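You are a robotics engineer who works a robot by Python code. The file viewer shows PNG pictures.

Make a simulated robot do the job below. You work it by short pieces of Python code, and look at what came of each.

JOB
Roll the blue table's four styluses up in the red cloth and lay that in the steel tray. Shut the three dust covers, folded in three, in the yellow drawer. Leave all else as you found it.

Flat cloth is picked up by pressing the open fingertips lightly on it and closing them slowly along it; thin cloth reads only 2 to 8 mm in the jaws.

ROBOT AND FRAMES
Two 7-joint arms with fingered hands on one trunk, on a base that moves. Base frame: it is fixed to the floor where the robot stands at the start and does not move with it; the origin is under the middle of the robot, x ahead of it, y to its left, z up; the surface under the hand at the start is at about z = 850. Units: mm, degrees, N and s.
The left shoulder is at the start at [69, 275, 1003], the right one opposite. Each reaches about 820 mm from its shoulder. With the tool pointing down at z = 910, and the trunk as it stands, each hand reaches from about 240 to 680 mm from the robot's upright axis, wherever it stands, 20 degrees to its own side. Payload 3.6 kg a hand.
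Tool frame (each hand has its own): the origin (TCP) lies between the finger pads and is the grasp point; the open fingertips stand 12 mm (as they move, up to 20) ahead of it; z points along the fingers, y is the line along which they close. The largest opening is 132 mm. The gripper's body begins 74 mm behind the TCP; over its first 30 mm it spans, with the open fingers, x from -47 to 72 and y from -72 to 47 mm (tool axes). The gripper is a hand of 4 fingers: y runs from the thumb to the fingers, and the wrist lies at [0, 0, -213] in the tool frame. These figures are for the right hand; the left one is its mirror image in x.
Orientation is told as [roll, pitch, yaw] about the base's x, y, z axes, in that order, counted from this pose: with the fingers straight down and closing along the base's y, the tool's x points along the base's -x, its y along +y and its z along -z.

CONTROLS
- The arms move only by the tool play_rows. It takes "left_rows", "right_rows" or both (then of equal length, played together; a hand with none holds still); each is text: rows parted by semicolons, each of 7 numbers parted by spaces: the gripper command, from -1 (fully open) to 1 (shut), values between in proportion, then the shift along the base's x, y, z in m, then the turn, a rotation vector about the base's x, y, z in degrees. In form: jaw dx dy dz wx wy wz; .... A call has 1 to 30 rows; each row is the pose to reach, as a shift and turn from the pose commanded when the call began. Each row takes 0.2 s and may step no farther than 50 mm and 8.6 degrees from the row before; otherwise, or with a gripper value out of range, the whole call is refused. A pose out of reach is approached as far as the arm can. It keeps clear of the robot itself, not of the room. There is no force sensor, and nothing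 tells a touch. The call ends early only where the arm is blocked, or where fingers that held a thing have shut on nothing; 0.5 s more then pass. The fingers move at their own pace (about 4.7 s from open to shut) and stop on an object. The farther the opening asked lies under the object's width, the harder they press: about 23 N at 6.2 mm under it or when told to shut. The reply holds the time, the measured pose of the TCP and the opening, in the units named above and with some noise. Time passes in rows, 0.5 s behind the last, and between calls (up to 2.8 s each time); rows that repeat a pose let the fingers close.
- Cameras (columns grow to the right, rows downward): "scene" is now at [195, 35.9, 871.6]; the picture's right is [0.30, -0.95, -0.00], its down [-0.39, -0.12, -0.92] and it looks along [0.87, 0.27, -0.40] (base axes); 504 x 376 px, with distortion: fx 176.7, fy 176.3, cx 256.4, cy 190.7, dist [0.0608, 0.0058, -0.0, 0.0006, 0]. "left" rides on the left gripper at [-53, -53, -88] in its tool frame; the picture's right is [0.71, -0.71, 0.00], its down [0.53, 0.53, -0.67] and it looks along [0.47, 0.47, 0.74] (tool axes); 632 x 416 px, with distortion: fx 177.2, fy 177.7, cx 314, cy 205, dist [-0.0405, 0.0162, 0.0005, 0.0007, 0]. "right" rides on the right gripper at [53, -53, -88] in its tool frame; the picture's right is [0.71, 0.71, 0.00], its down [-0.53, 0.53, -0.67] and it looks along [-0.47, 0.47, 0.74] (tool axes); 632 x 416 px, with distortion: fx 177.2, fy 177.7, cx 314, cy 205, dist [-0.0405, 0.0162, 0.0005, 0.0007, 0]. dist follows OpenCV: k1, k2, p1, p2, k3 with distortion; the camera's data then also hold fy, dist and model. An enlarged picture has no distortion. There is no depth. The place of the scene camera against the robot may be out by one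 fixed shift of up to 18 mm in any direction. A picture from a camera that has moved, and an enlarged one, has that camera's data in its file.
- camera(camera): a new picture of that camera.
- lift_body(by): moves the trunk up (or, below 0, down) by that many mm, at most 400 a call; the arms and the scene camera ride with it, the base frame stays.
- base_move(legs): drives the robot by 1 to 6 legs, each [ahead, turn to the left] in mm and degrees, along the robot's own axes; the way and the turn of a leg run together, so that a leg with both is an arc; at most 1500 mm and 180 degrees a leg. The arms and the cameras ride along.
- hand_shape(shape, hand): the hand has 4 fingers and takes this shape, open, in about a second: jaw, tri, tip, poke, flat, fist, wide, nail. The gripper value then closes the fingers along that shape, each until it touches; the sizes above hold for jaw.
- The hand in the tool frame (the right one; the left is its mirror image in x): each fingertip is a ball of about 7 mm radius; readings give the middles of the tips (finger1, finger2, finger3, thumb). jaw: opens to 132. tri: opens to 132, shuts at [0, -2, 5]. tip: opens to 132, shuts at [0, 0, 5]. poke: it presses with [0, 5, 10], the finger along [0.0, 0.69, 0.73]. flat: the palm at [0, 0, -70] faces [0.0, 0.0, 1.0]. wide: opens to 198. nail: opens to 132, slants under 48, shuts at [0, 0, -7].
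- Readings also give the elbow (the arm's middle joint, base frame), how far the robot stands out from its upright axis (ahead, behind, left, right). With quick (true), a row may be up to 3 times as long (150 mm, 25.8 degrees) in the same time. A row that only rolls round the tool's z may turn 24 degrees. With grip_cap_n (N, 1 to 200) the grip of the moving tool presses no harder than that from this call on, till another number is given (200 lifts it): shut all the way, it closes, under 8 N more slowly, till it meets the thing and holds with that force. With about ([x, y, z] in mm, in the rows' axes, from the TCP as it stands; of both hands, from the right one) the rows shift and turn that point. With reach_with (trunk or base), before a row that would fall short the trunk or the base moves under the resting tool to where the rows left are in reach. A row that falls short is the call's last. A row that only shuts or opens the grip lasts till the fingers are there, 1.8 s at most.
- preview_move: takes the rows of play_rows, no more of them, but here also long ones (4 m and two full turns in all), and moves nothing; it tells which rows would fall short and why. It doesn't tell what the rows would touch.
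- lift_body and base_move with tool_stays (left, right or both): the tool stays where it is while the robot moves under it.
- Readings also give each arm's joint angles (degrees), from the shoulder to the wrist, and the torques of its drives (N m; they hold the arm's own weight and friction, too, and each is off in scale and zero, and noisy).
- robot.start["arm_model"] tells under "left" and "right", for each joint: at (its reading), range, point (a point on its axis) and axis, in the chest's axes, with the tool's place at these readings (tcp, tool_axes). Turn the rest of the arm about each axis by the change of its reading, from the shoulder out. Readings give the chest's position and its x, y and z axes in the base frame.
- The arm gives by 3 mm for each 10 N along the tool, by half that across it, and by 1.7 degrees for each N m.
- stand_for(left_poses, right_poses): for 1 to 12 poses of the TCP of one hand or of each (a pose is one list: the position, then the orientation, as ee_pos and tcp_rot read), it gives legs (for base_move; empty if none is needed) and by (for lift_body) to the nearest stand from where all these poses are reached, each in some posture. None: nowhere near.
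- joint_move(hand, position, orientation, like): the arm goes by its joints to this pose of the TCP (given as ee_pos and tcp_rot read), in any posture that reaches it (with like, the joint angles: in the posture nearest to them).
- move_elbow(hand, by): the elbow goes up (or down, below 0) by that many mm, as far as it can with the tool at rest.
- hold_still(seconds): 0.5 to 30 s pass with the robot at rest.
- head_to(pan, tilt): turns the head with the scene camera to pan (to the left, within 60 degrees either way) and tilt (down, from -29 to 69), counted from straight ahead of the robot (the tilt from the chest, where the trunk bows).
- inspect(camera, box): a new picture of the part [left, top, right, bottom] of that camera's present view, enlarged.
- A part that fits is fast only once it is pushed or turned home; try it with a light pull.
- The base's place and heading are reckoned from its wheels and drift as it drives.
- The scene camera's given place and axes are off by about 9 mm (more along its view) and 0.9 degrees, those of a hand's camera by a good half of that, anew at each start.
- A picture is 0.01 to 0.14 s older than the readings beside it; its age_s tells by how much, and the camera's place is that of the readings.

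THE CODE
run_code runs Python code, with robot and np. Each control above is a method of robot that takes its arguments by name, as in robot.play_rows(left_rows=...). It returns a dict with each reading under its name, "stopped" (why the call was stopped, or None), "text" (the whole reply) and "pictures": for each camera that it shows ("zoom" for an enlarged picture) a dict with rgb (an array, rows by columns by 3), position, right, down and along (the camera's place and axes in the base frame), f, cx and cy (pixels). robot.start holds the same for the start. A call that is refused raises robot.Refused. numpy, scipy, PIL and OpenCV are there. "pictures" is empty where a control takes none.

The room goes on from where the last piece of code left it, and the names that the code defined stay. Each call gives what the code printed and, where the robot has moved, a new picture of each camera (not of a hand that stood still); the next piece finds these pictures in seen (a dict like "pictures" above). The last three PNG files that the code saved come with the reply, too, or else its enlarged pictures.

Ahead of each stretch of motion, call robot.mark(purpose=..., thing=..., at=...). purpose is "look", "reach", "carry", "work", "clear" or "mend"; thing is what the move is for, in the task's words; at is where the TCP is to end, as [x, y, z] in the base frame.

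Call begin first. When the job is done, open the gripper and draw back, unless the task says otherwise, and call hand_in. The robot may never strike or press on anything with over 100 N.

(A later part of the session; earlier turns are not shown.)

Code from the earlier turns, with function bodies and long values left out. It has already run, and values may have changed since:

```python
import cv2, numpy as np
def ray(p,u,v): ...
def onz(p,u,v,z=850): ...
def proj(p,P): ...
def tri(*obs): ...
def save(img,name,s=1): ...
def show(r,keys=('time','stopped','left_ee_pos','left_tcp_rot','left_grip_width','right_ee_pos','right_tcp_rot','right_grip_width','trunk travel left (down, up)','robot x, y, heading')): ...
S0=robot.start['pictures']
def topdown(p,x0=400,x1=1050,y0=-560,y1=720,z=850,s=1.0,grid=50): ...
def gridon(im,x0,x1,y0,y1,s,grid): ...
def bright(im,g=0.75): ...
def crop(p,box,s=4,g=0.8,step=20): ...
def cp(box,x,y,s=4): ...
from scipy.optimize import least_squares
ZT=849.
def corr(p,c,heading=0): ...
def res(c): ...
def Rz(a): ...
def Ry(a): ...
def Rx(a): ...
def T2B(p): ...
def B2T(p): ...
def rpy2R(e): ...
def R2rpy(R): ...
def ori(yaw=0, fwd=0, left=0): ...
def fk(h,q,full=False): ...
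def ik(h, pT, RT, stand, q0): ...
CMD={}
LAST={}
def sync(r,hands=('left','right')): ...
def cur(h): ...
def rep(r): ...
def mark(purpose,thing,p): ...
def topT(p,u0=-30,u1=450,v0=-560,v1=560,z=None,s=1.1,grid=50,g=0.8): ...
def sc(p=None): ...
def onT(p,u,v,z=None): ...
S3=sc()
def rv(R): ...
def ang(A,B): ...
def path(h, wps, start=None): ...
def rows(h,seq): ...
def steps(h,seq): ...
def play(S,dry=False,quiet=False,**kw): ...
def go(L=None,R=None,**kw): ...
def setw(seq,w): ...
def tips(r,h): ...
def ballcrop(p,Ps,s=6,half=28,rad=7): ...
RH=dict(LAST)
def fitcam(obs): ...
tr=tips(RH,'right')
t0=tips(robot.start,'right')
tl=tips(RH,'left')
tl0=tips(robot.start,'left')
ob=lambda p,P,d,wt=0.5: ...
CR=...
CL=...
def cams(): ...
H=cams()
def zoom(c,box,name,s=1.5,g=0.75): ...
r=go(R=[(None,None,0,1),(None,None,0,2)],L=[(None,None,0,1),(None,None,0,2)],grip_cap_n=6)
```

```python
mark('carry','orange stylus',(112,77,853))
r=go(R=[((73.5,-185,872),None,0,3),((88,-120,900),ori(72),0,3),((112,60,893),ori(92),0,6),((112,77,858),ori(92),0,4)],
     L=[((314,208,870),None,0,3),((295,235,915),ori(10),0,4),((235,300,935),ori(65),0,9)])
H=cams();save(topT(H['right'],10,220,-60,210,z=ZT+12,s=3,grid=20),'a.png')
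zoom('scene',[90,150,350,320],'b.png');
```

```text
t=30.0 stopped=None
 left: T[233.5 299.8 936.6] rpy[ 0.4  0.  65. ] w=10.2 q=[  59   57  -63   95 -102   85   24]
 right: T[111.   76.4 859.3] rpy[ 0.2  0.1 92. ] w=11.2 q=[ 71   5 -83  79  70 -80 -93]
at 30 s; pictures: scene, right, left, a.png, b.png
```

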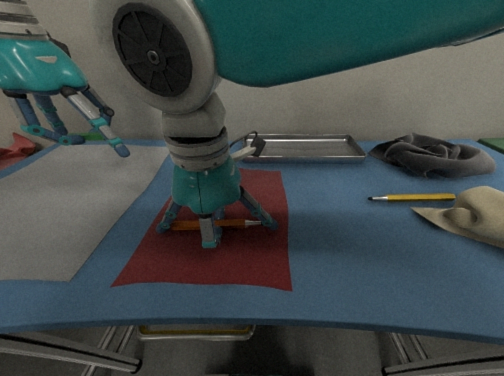

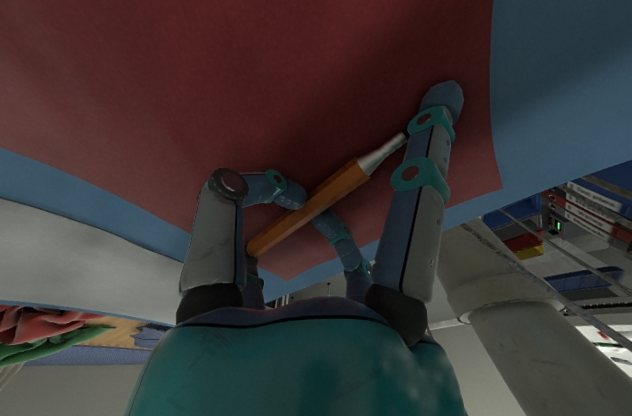

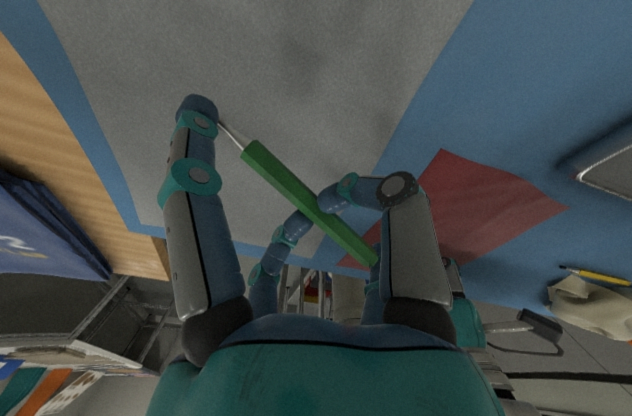

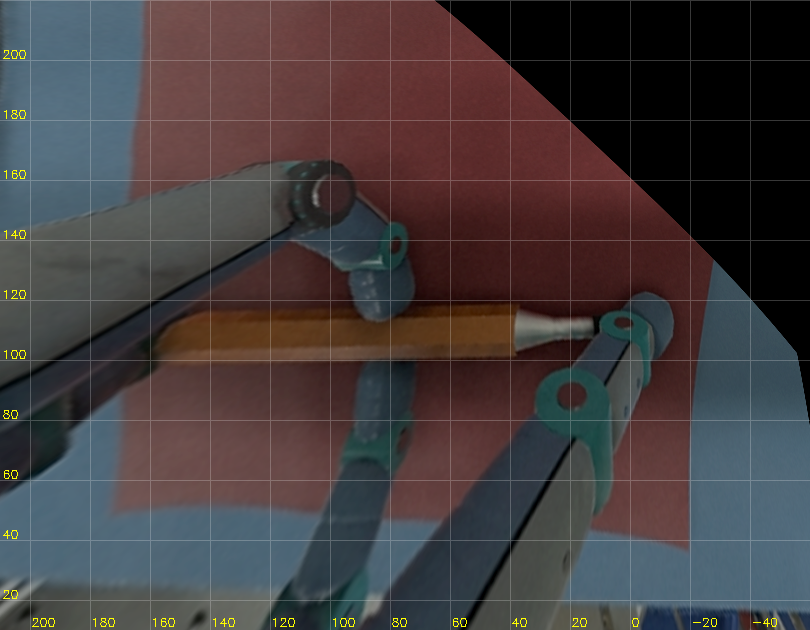

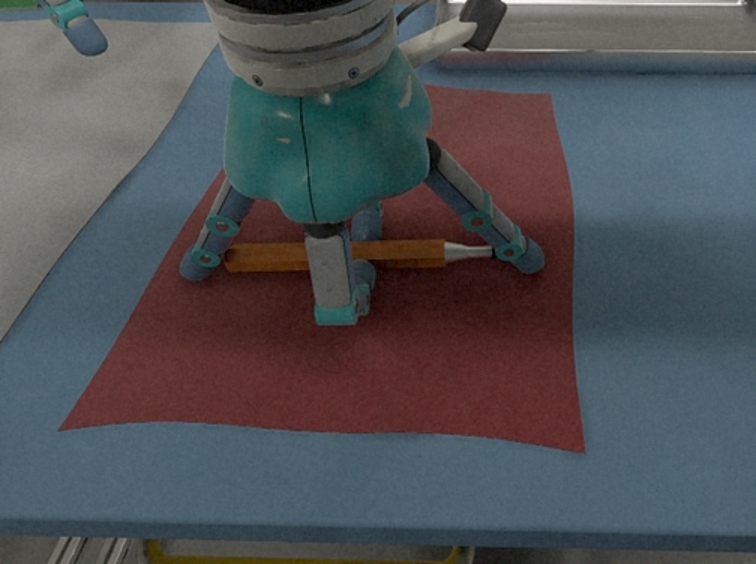

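```python
print(LAST['left_fingertips'],LAST['right_fingertips'])
zoom('scene',[20,80,180,200],'a.png');zoom('left',[160,70,420,290],'b.png');
```

```text
[[-75.9, 0.0, 4.1], [-0.2, 11.6, -7.1], [80.6, -0.7, 2.9], [0.1, -11.2, -6.3]] [[85.1, 0.1, -0.2], [0.2, 11.1, -7.2], [-85.0, -0.7, -0.5], [0.3, -11.7, -6.9]]
at 30 s; pictures: a.png, b.png
```

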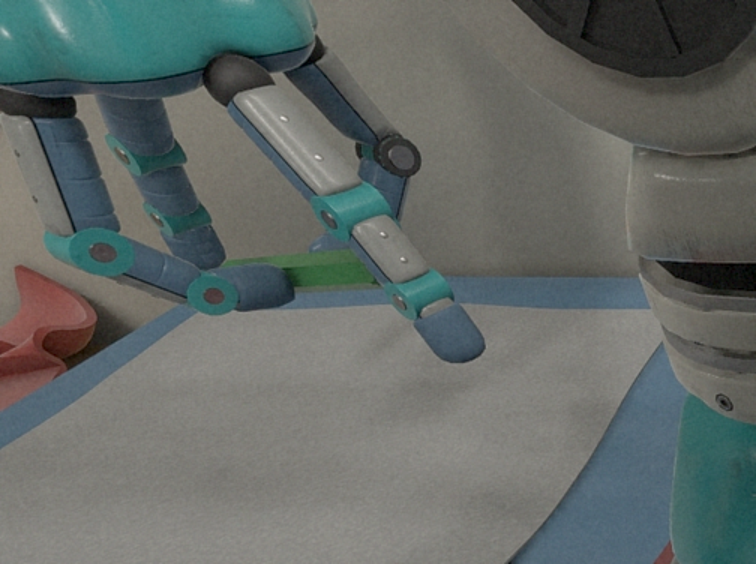

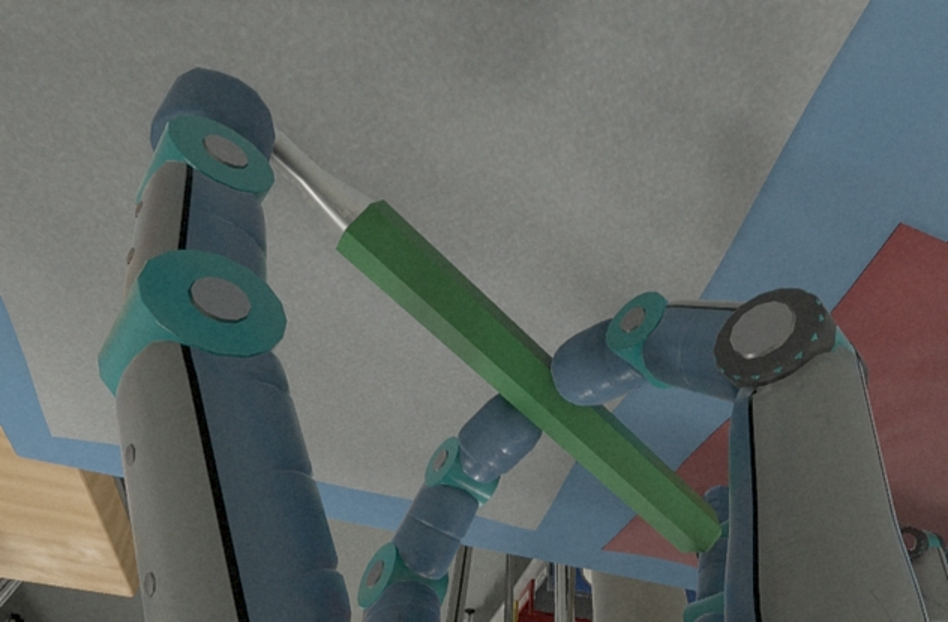

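```python
r=go(R=[((112,77,854.5),None,0,2),(None,None,23,1),(None,None,23,1)],quiet=True)
print(r['left_fingertips'],r['right_fingertips'])
mark('carry','green stylus',(140,62,862))
r=go(R=[((112,77,880),None,23,3),((140,-60,925),None,23,5),((183,-243,915),ori(93),23,8)],
     L=[((235,300,935),None,0,3),((200,240,925),ori(78),0,4),((142,66,885),ori(92),0,9)])
print(r['left_fingertips'],r['right_fingertips'])
H=cams();save(topT(H['right'],110,260,-380,-160,z=ZT+6,s=4,grid=10),'a.png')
zoom('scene',[90,150,350,320],'b.png');
```

```text
[[-75.9, 0.0, 4.1], [0.8, 11.7, -6.8], [79.4, 0.1, 2.6], [0.1, -11.2, -6.3]] [[91.8, -0.1, -5.5], [-1.1, 18.0, -6.3], [-92.1, 0.3, -5.6], [0.0, -18.4, -7.2]]
t=35.7 stopped=None
 left: T[140.4  65.6 886.9] rpy[-0.1 -0.1 91.9] w=9.6 q=[  60   25  -70   98 -117   91   84]
 right: T[ 181.9 -243.5  916. ] rpy[ 0.1 -0.1 92.9] w=23.0 q=[  63   58  -75  106   78  -77 -121]
[[-74.6, -0.2, 4.7], [0.8, 11.7, -6.8], [74.3, 0.3, 3.8], [0.1, -11.2, -6.3]] [[89.9, -0.4, -3.7], [-1.1, 18.0, -6.3], [-92.1, 0.3, -5.6], [0.0, -18.4, -7.2]]
at 36 s; pictures: scene, right, left, a.png, b.png
```

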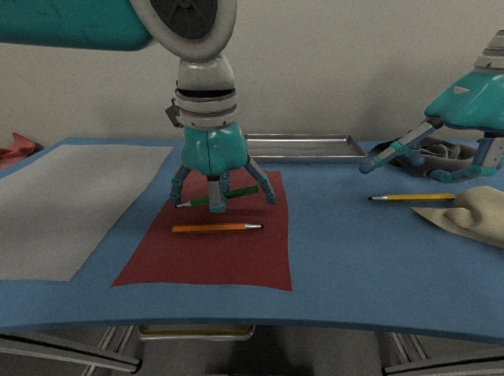

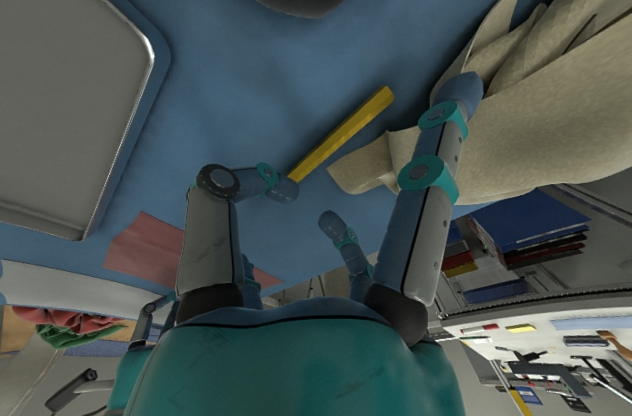

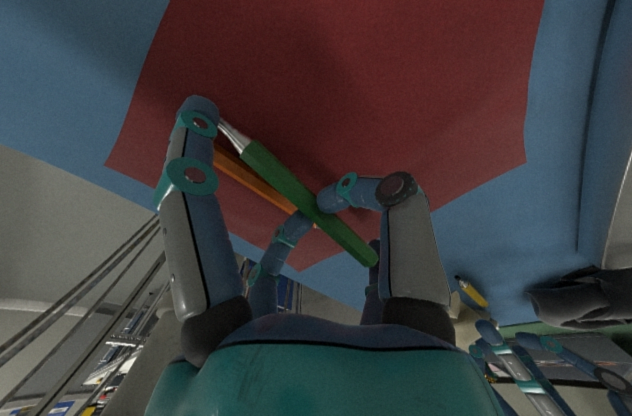

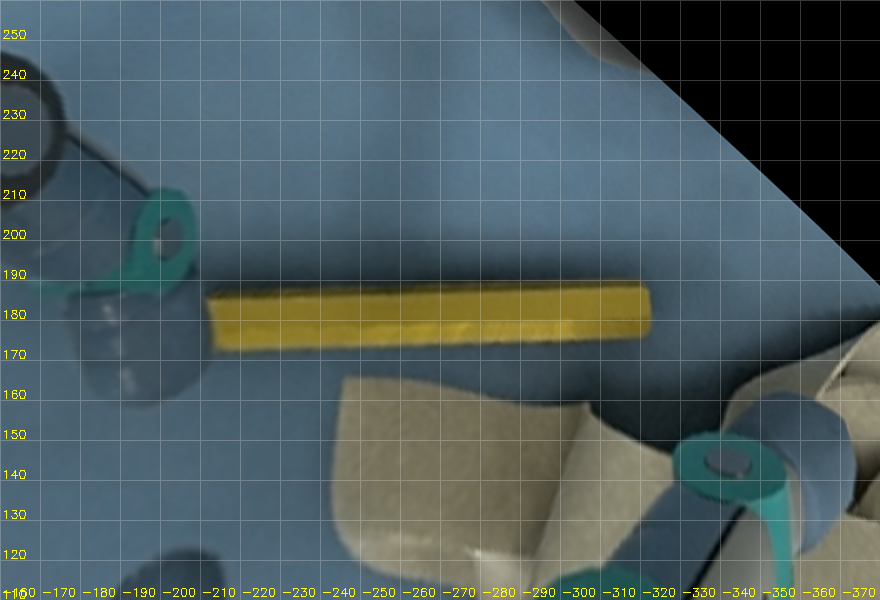

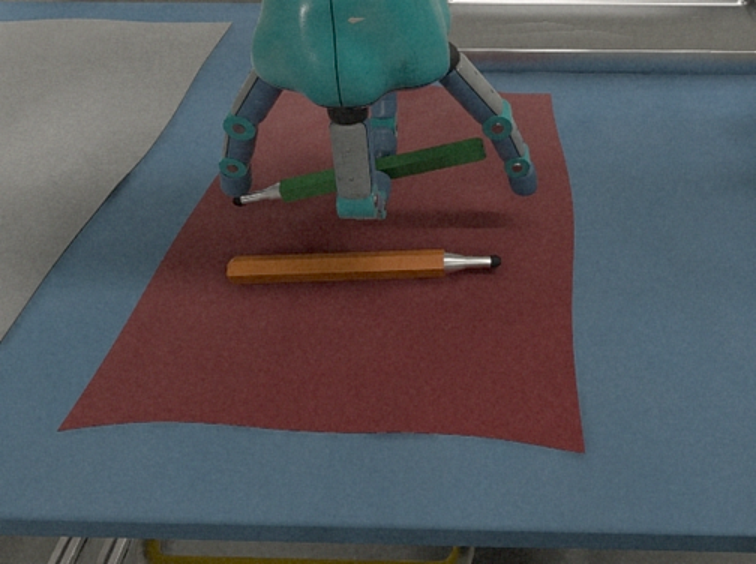

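```python
r=go(R=[((181,-239,868),ori(91.5),23,3),((181,-239,849.5),None,23,4),(None,None,23,1),(None,None,0,1),(None,None,0,1)],
     L=[((141,60,868),None,0,3),((141,60,856),None,0,4),(None,None,0,1),(None,None,20,1),(None,None,20,1)],grip_cap_n=12)
print(r['left_fingertips'],r['right_fingertips'])
zoom('scene',[90,150,350,320],'b.png');zoom('right',[230,100,450,280],'a.png');
```

```text
t=38.9 stopped=None
 left: T[138.7  59.8 858.7] rpy[ 0.1  0.  91.8] w=22.7 q=[  58   23  -72   95 -119   88   82]
 right: T[ 180.5 -239.3  852.5] rpy[ 0.2  0.1 91.6] w=9.9 q=[  58   53  -78  100   72  -72 -121]
[[-90.7, -0.7, -5.2], [0.1, 19.4, -5.9], [97.1, -0.5, -9.4], [-0.1, -16.9, -7.7]] [[94.5, 0.4, -7.2], [0.4, 11.0, -6.8], [-90.0, 0.0, -4.0], [-0.1, -11.4, -6.9]]
at 39 s; pictures: scene, right, left, b.png, a.png
```

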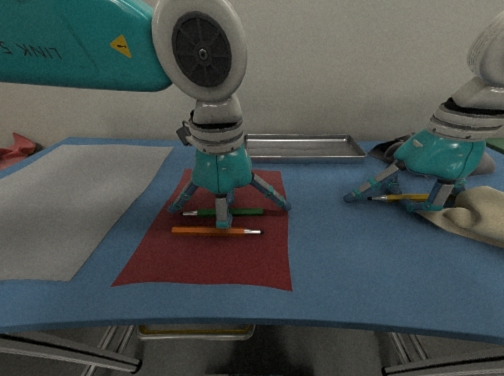

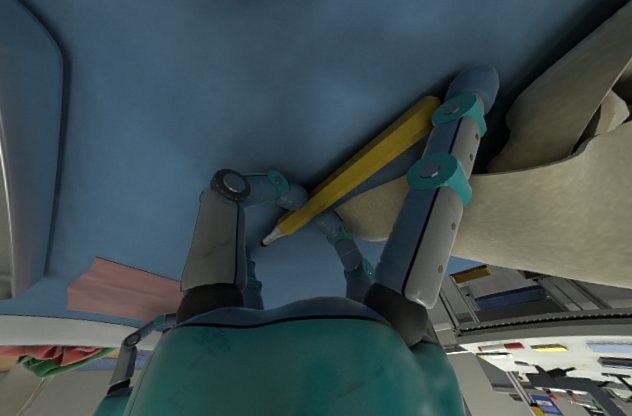

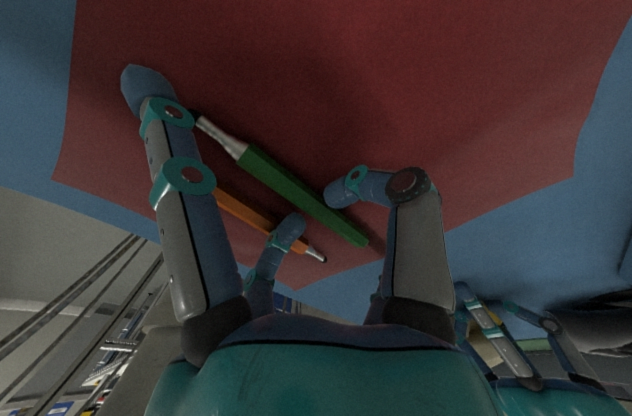

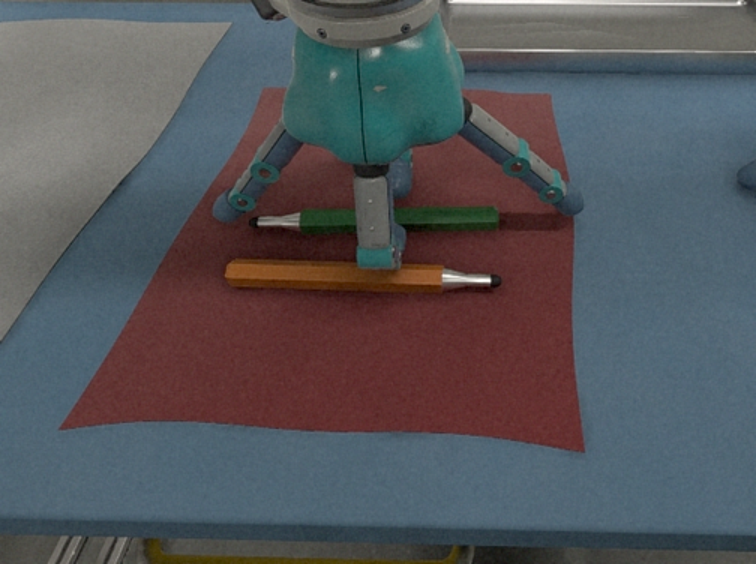

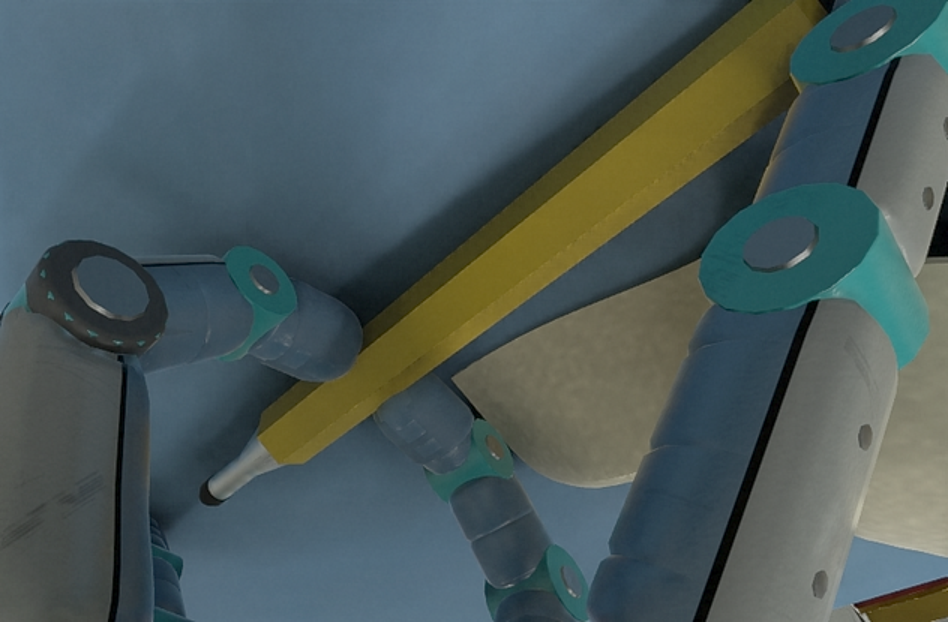

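```python
mark('carry','yellow stylus',(121,89,866))
r=go(R=[((181,-239,872),None,0,3),((165,-160,905),None,0,4),((123,70,900),ori(92),0,8),((122,89,882),None,0,3)],
     L=[((141,60,885),None,20,3),((125,200,930),ori(70),20,5),((90,330,950),ori(20),20,9)],grip_cap_n=16)
print(r['left_fingertips'],r['right_fingertips'])
z=zoom('scene',[90,150,350,320],'b.png');zoom('right',[200,80,450,300],'a.png');save(topT(z,10,220,-60,210,z=ZT+9,s=3,grid=20),'c.png')
```

```text
t=43.2 stopped=None
 left: T[ 88.5 329.6 952.1] rpy[ 0.   0.  19.9] w=19.8 q=[  52   79  -65  130 -103   78   -6]
 right: T[120.8  89.  883. ] rpy[-0.1  0.1 92.1] w=6.7 q=[ 73   3 -80  77  70 -83 -95]
[[-91.4, 0.3, -6.6], [-1.3, 16.9, -7.0], [97.1, -0.5, -9.4], [-0.1, -16.9, -7.7]] [[87.8, 0.1, -2.9], [0.2, 10.1, -6.0], [-81.8, 0.1, 2.2], [0.4, -10.9, -5.8]]
at 43 s; pictures: scene, right, left, b.png, a.png, c.png
```

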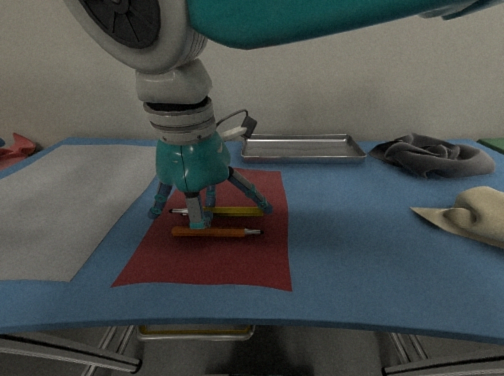

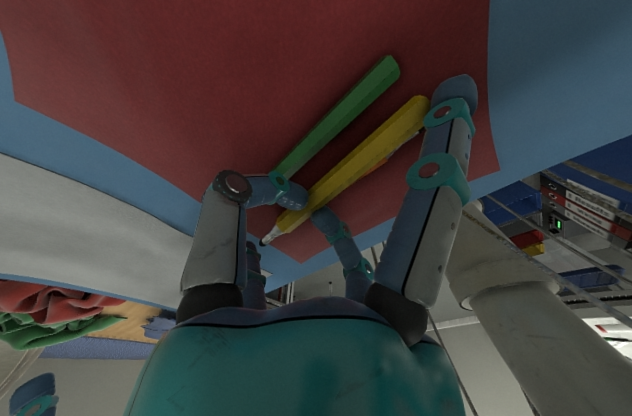

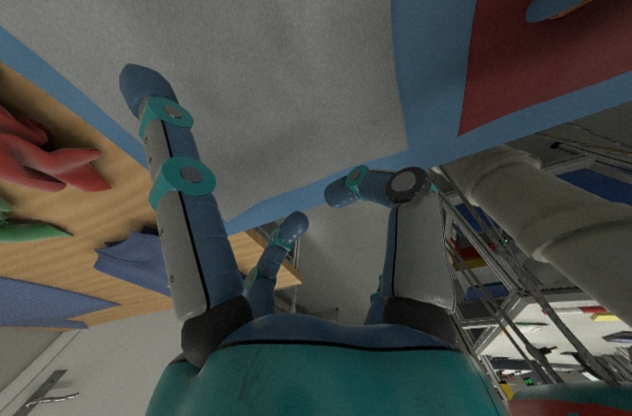

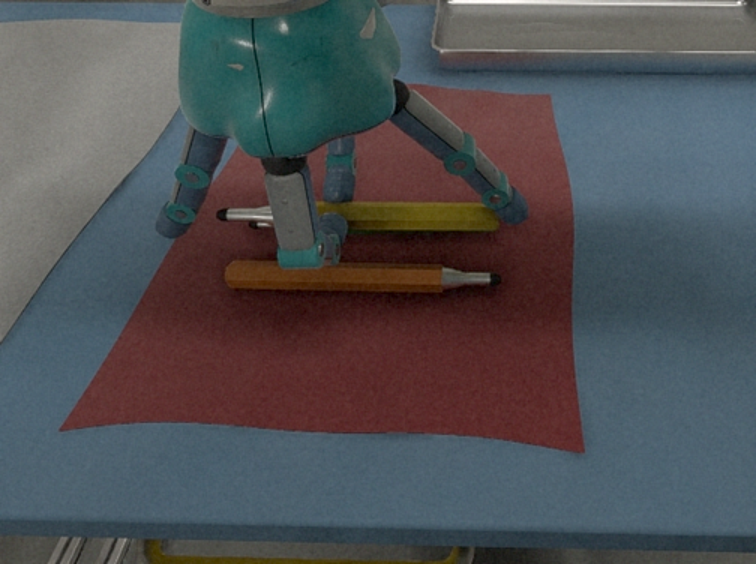

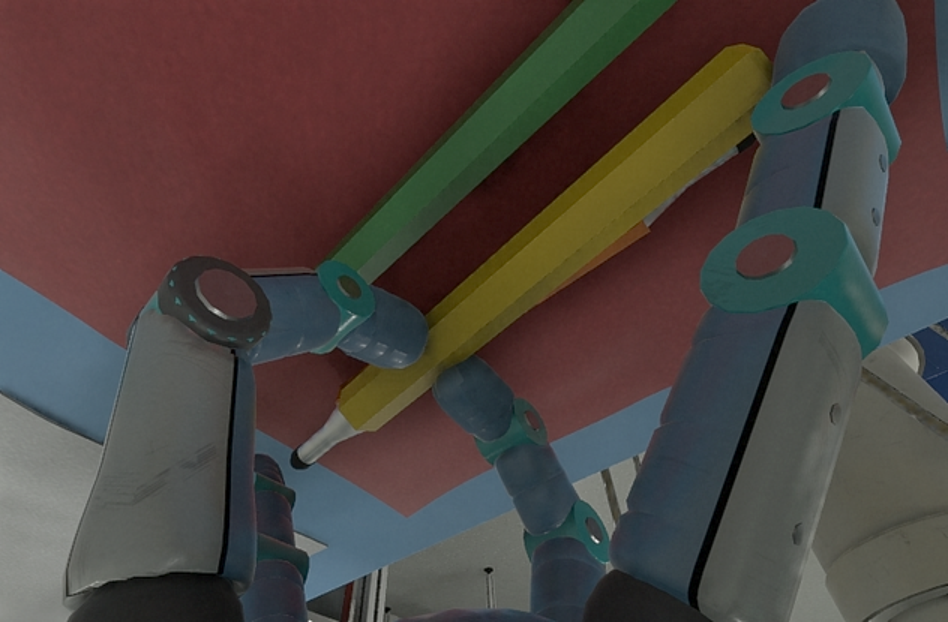

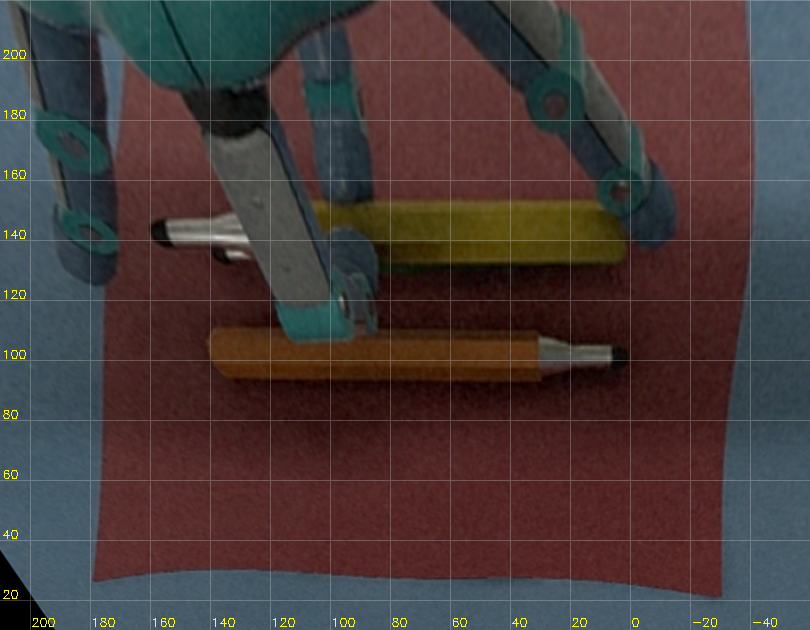

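```python
r=go(R=[((121.5,89,865),None,0,4),(None,None,20,1),(None,None,20,1)],quiet=True)
mark('reach','white stylus',(122,-498,851))
r=go(R=[((121.5,89,890),None,23,3),((125,-150,950),ori(60),23,7),((125,-440,955),ori(8),23,9),((122,-498,915),ori(0),23,4)])
z=zoom('scene',[90,150,350,320],'b.png');H=cams();save(topT(H['right'],20,220,-580,-420,z=ZT+6,s=4,grid=10),'a.png')
```

```text
t=51.2 stopped=None
 left: T[ 88.4 329.8 952. ] rpy[ 0.  0. 20.] w=19.8 q=[  51   79  -65  130 -103   78   -6]
 right: T[ 121.2 -497.8  917. ] rpy[0.2 0.2 0. ] w=21.4 q=[ 39  90 -62 103  88 -64 -67]
at 51 s; pictures: scene, right, b.png, a.png
```

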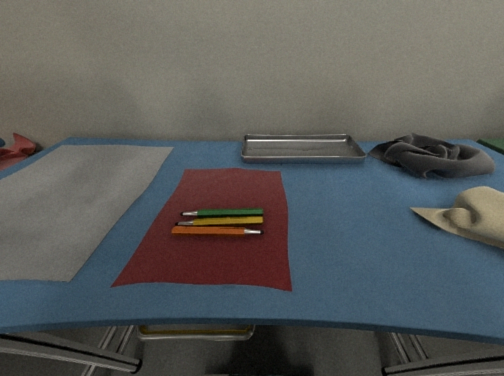

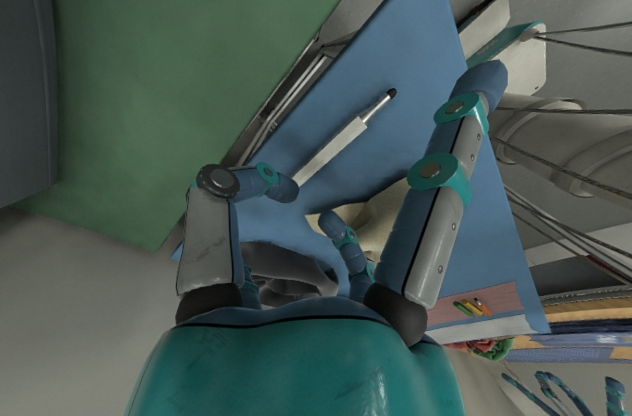

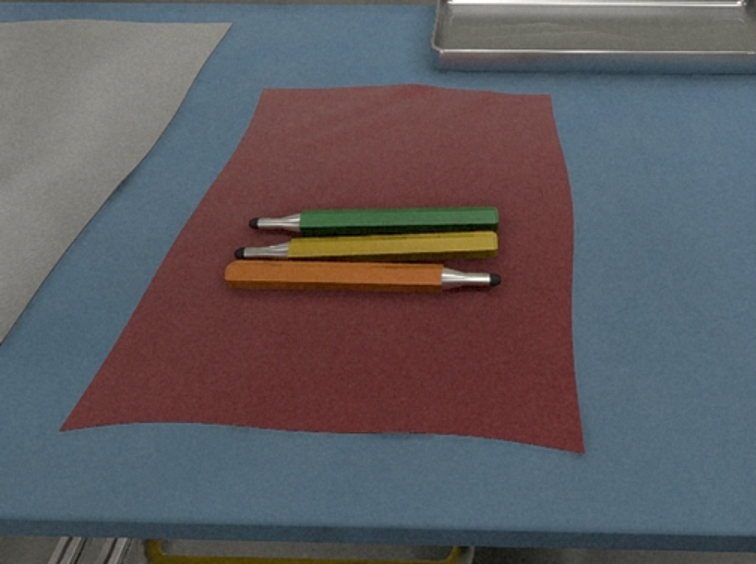

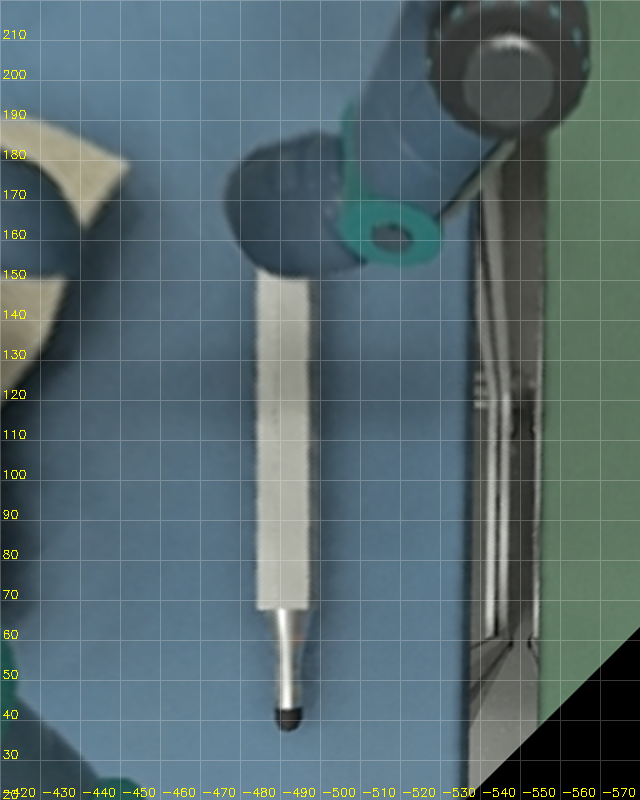

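```python
r=go(R=[((108,-491.5,872),ori(0.5),24,3),((108,-491.5,850),None,24,4)],quiet=False)
print(r['right_fingertips'])
r=go(R=[(None,None,0,1),(None,None,0,1)],grip_cap_n=8)
print(r['right_fingertips'])
zoom('right',[200,80,450,300],'a.png');
```

```text
t=52.9 stopped=None
 left: T[ 88.3 329.9 952. ] rpy[-0.1  0.  20. ] w=19.8 q=[  51   79  -65  130 -103   78   -6]
 right: T[ 107.2 -491.1  851.9] rpy[ 0.2 -0.2  0.4] w=21.8 q=[ 36  86 -67 101  82 -57 -65]
[[95.9, -0.7, -8.7], [0.2, 18.5, -5.8], [-95.3, -0.3, -8.3], [0.3, -18.2, -5.9]]
t=54.4 stopped=None
 left: T[ 88.2 330.  952. ] rpy[-0.1  0.  20. ] w=19.8 q=[  51   79  -65  130 -103   78   -6]
 right: T[ 107.7 -490.9  853. ] rpy[ 0.2 -0.2  0.5] w=10.6 q=[ 36  86 -67 101  82 -57 -65]
[[89.9, 0.6, -3.7], [-0.1, 10.8, -6.8], [-89.6, 0.4, -2.5], [0.1, -12.9, -5.8]]
at 54 s; pictures: scene, right, a.png
```

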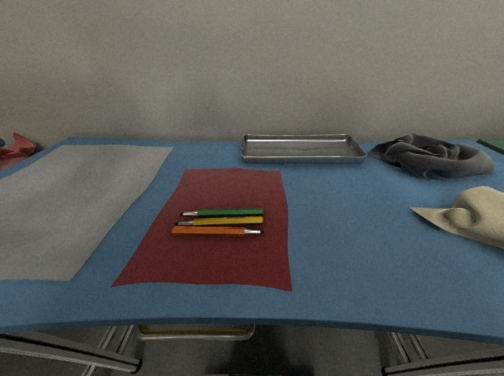

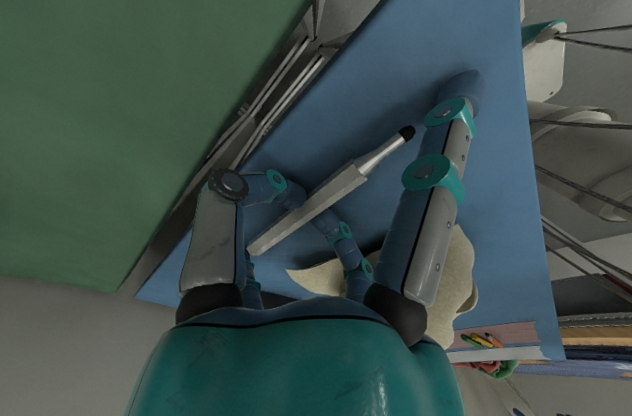

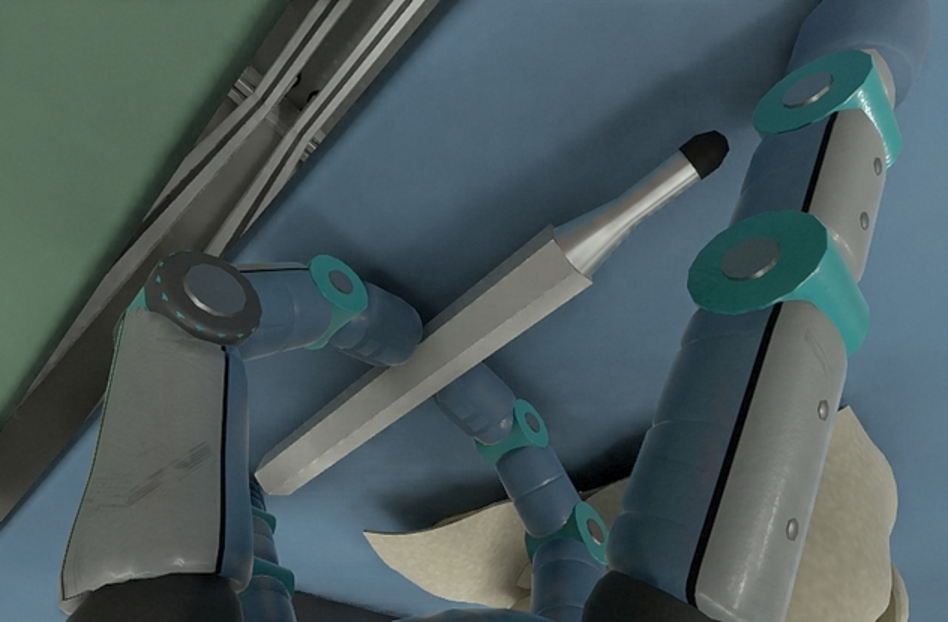

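```python
mark('carry','white stylus',(113,76,866))
r=go(R=[((108,-491,874),None,0,3),((112,-420,930),ori(10),0,4),((116,-150,930),ori(58),0,7),((113,65,900),ori(91),0,7),((113,76,868),ori(91),0,4)])
if not r['bad'] and r['right_grip_width']>5:
    r=go(R=[((113,76,865.5),None,0,1),(None,None,21,1),(None,None,21,1),((110,72,895),None,21,3),((70,10,935),None,21,4)])
z=zoom('scene',[90,150,350,320],'b.png');save(topT(z,10,300,-60,210,z=ZT+1,s=3,grid=20),'c.png')
```

```text
t=59.8 stopped=None
 left: T[ 88.5 329.9 951.9] rpy[ 0.  0. 20.] w=19.8 q=[  52   79  -65  130 -102   78   -6]
 right: T[112.6  76.3 869.9] rpy[ 0.1  0.  91. ] w=10.2 q=[ 71   5 -81  80  69 -82 -92]
t=62.8 stopped=None
 left: T[ 88.5 329.8 951.9] rpy[-0.1  0.  20. ] w=19.8 q=[  52   79  -65  130 -102   78   -6]
 right: T[ 69.8   9.8 936.4] rpy[ 0.   0.  90.9] w=20.8 q=[ 72  19 -77 107  72 -90 -80]
at 63 s; pictures: scene, right, b.png, c.png
```

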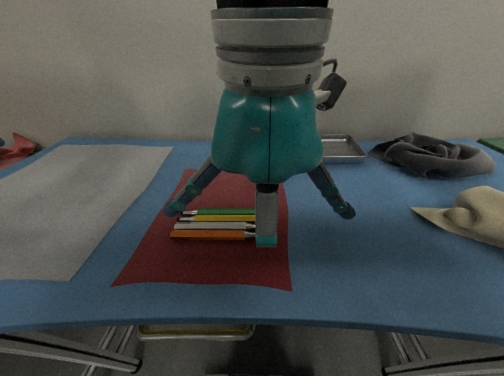

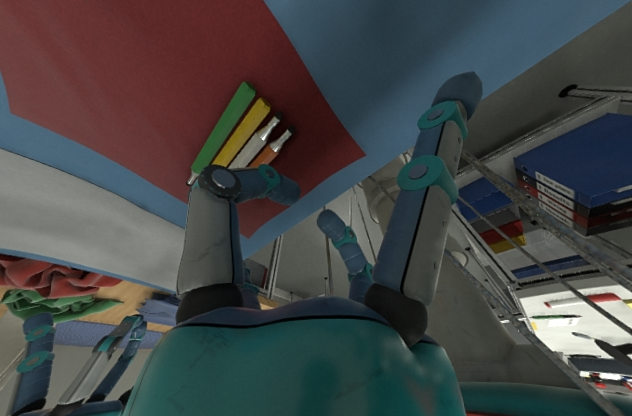

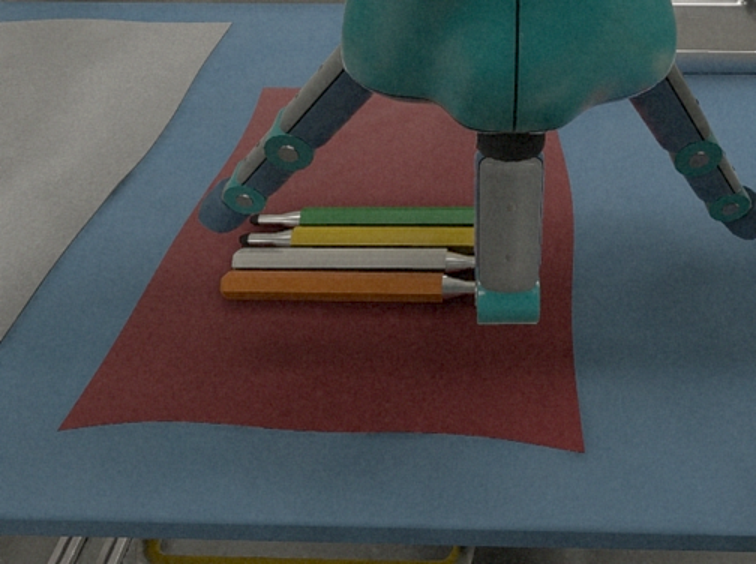

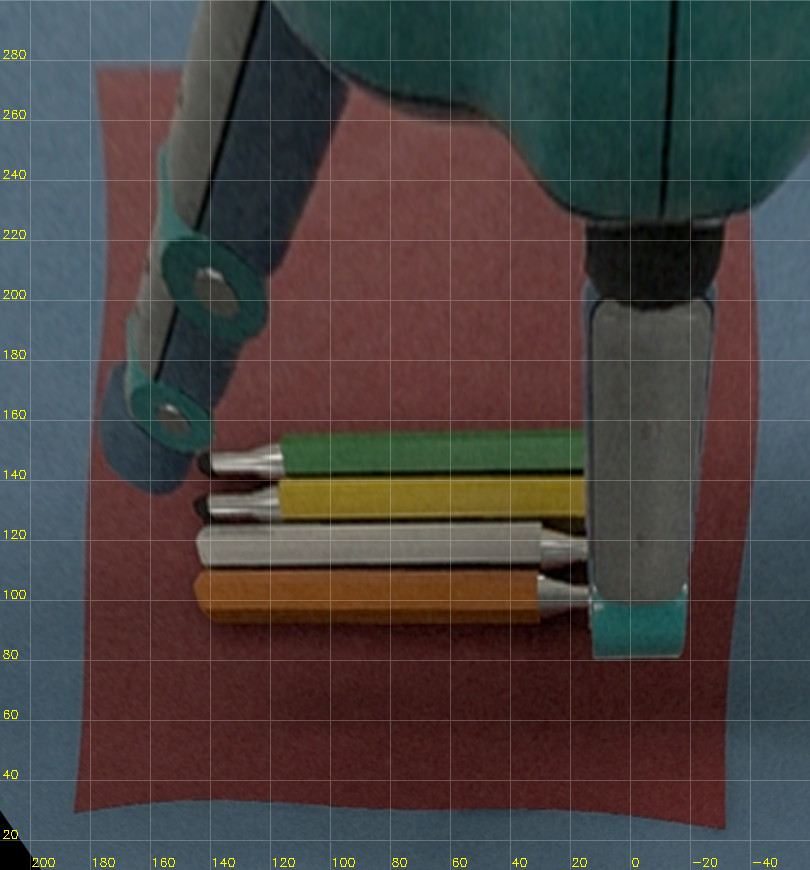

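```python
mark('reach','red cloth',(56,75,862))
r=robot.base_move(legs=[[0,20]]);print(r['stopped'],r['robot x, y, heading'])
r=robot.hand_shape(shape='tip',hand='right')
r=robot.head_to(pan=-20,tilt=45)
sync(r);CMD['right'][2]=132;rep(r);print(r['right_fingertips'],B2T([*r['robot x, y, heading'][:2],0]))
S5=sc();save(topT(S5,-30,450,-300,400,s=1.6),'a.png')
```

```text
None [255.6, 32.6, 25.7]
t=67.0 stopped=None
 left: T[-34.2 405.9 951.9] rpy[ 0.   0.  39.4] w=19.8 q=[  52   79  -65  130 -102   78   -6]
 right: T[ 53.9  97.8 936.8] rpy[  0.1   0.  110.3] w=130.9 q=[ 72  19 -77 107  72 -90 -80]
[[94.6, 0.3, -7.3], [-0.4, 71.9, 4.2], [-95.8, 0.0, -9.1], [0.1, -73.0, 5.1]] [-240.6   -4.4    0. ]
at 67 s; pictures: scene, right, left, a.png
```

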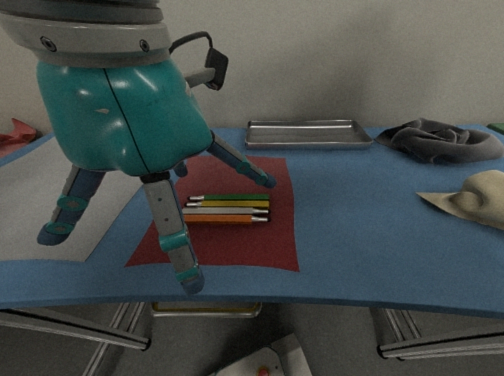

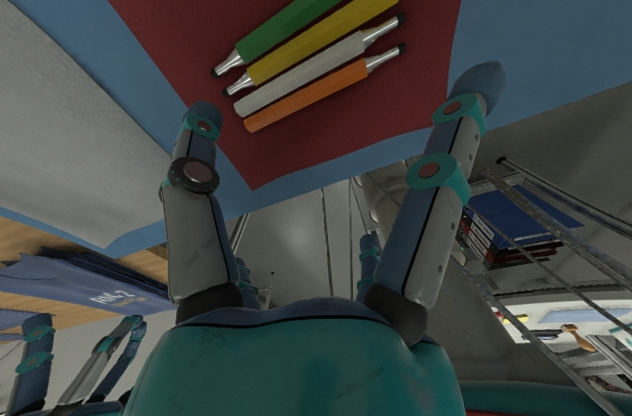

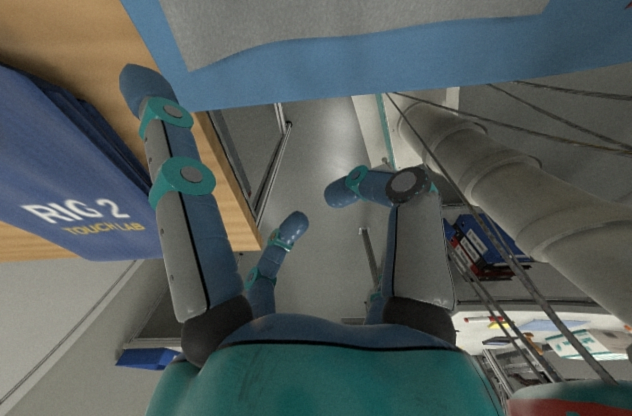

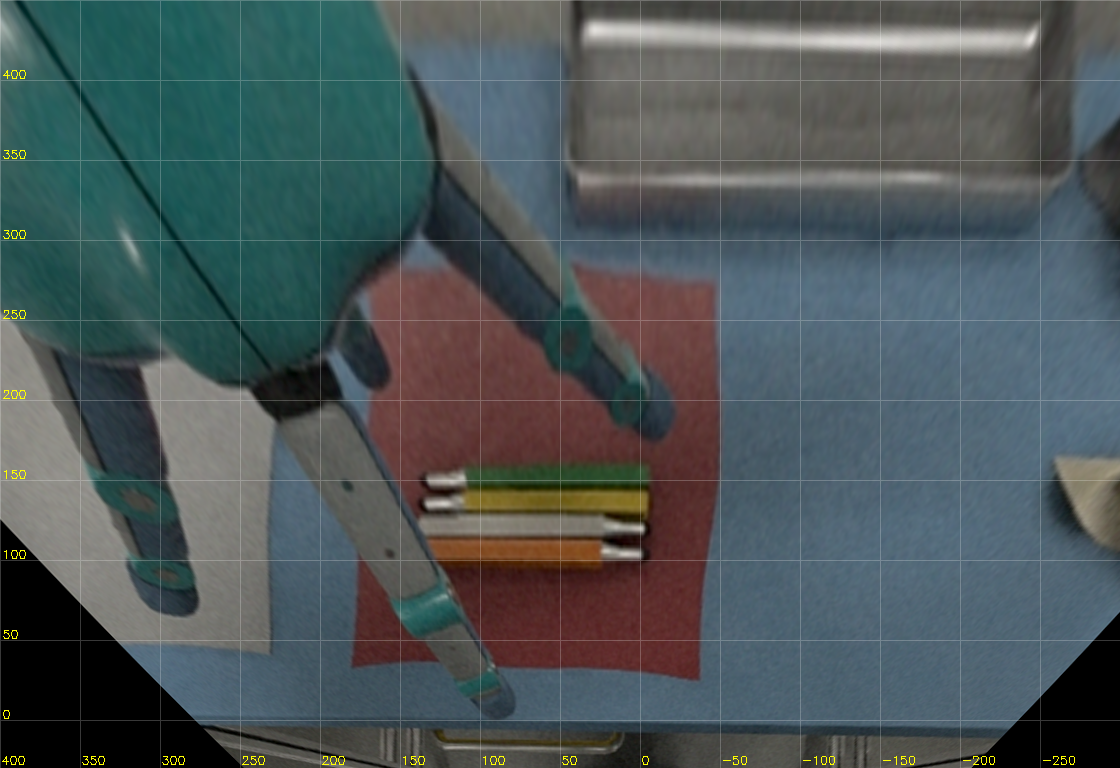

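```python
H=cams();save(topT(H['right'],0,200,-60,210,z=ZT+2,s=3,grid=20),'a.png')
r=play({'right':setw(path('right',[((58,70,880),ori(91.5),28,18)]),28)})
print(r['right_fingertips'])
H=cams();save(topT(H['right'],0,200,-60,210,z=ZT+2,s=3,grid=20),'b.png')
```

```text
t=70.9 stopped=None
 left: T[-34.1 405.7 951.9] rpy[ 0.   0.  39.3] w=19.8 q=[  52   79  -65  130 -102   78   -6]
 right: T[ 57.8  69.6 880.1] rpy[-0.1  0.3 91.7] w=28.5 q=[ 64  22 -80 108  64 -88 -64]
[[93.6, -0.2, -7.0], [0.2, 19.7, 5.5], [-94.1, 0.3, -8.0], [0.3, -21.3, 4.7]]
at 71 s; pictures: scene, right, a.png, b.png
```

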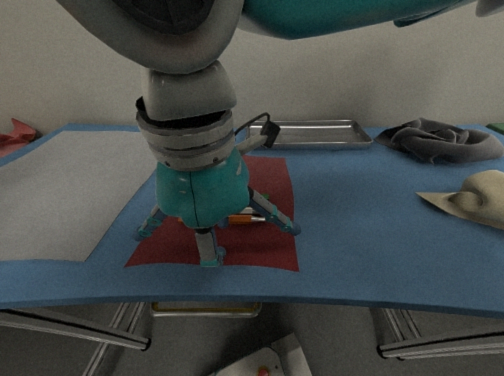

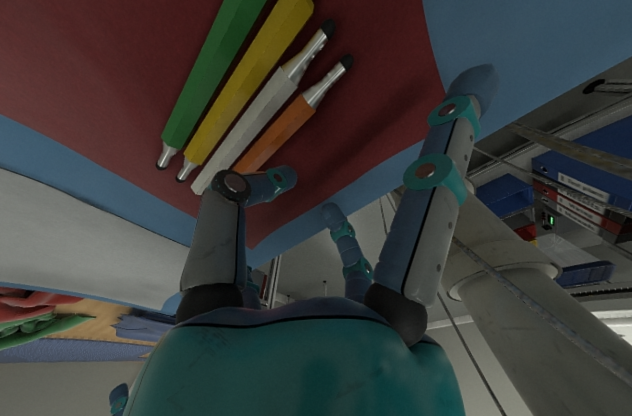

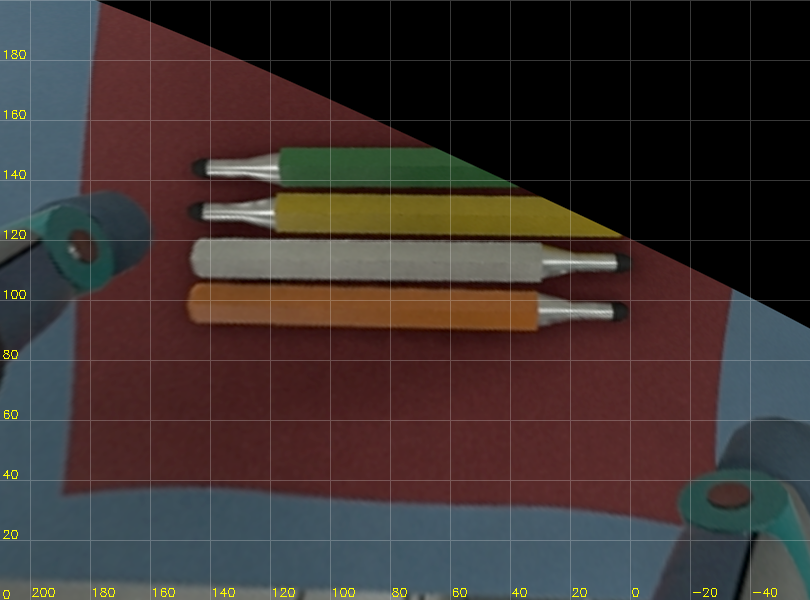

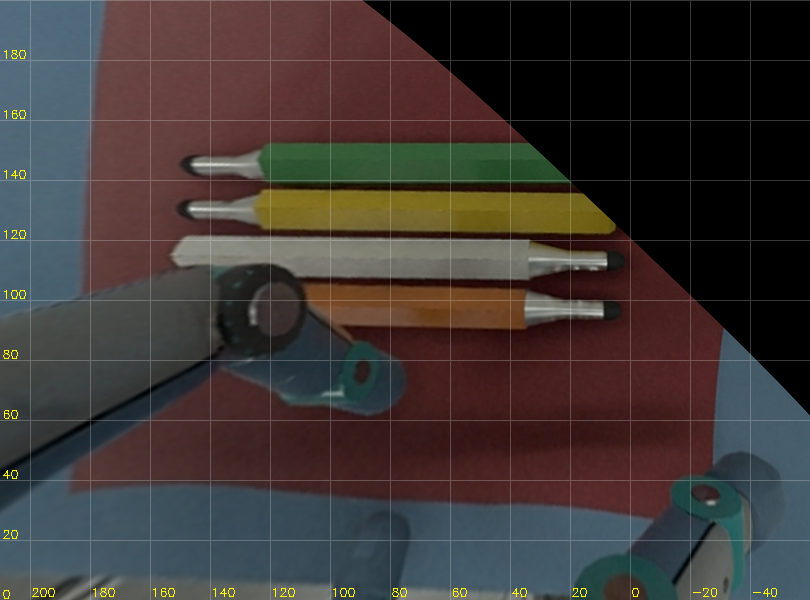

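```python
mark('work','red cloth',(68,73,862))
r=go(R=[((57.5,73,861),ori(91.5),28,4)],grip_cap_n=200);print(r['right_fingertips'])
r=go(R=[((68,73,861.5),None,2,6),((68.5,73,862),None,0,1),(None,None,0,1)]);print(r['right_fingertips'])
zoom('right',[220,130,420,290],'a.png');zoom('scene',[110,170,320,300],'b.png');
```

```text
t=72.0 stopped=None
 left: T[-34.4 405.4 952.3] rpy[ 0.   0.  39.3] w=19.8 q=[  52   79  -65  130 -103   78   -6]
 right: T[ 57.1  72.  863.2] rpy[ 0.   0.3 91.8] w=29.1 q=[ 63  20 -82 106  62 -86 -65]
[[93.6, -0.2, -7.0], [0.2, 19.7, 5.5], [-94.1, 0.3, -8.0], [0.3, -21.3, 4.7]]
t=78.6 stopped=None
 left: T[-34.6 405.4 952.3] rpy[-0.1  0.  39.4] w=19.8 q=[  52   79  -65  130 -102   78   -6]
 right: T[ 67.9  72.2 866.9] rpy[ 0.   0.2 91.8] w=0.0 q=[ 63  21 -81 105  63 -86 -67]
[[76.0, 0.2, 4.1], [0.3, 3.0, 9.1], [-82.0, 0.0, 1.8], [-0.4, -3.8, 5.7]]
at 79 s; pictures: scene, right, a.png, b.png
```

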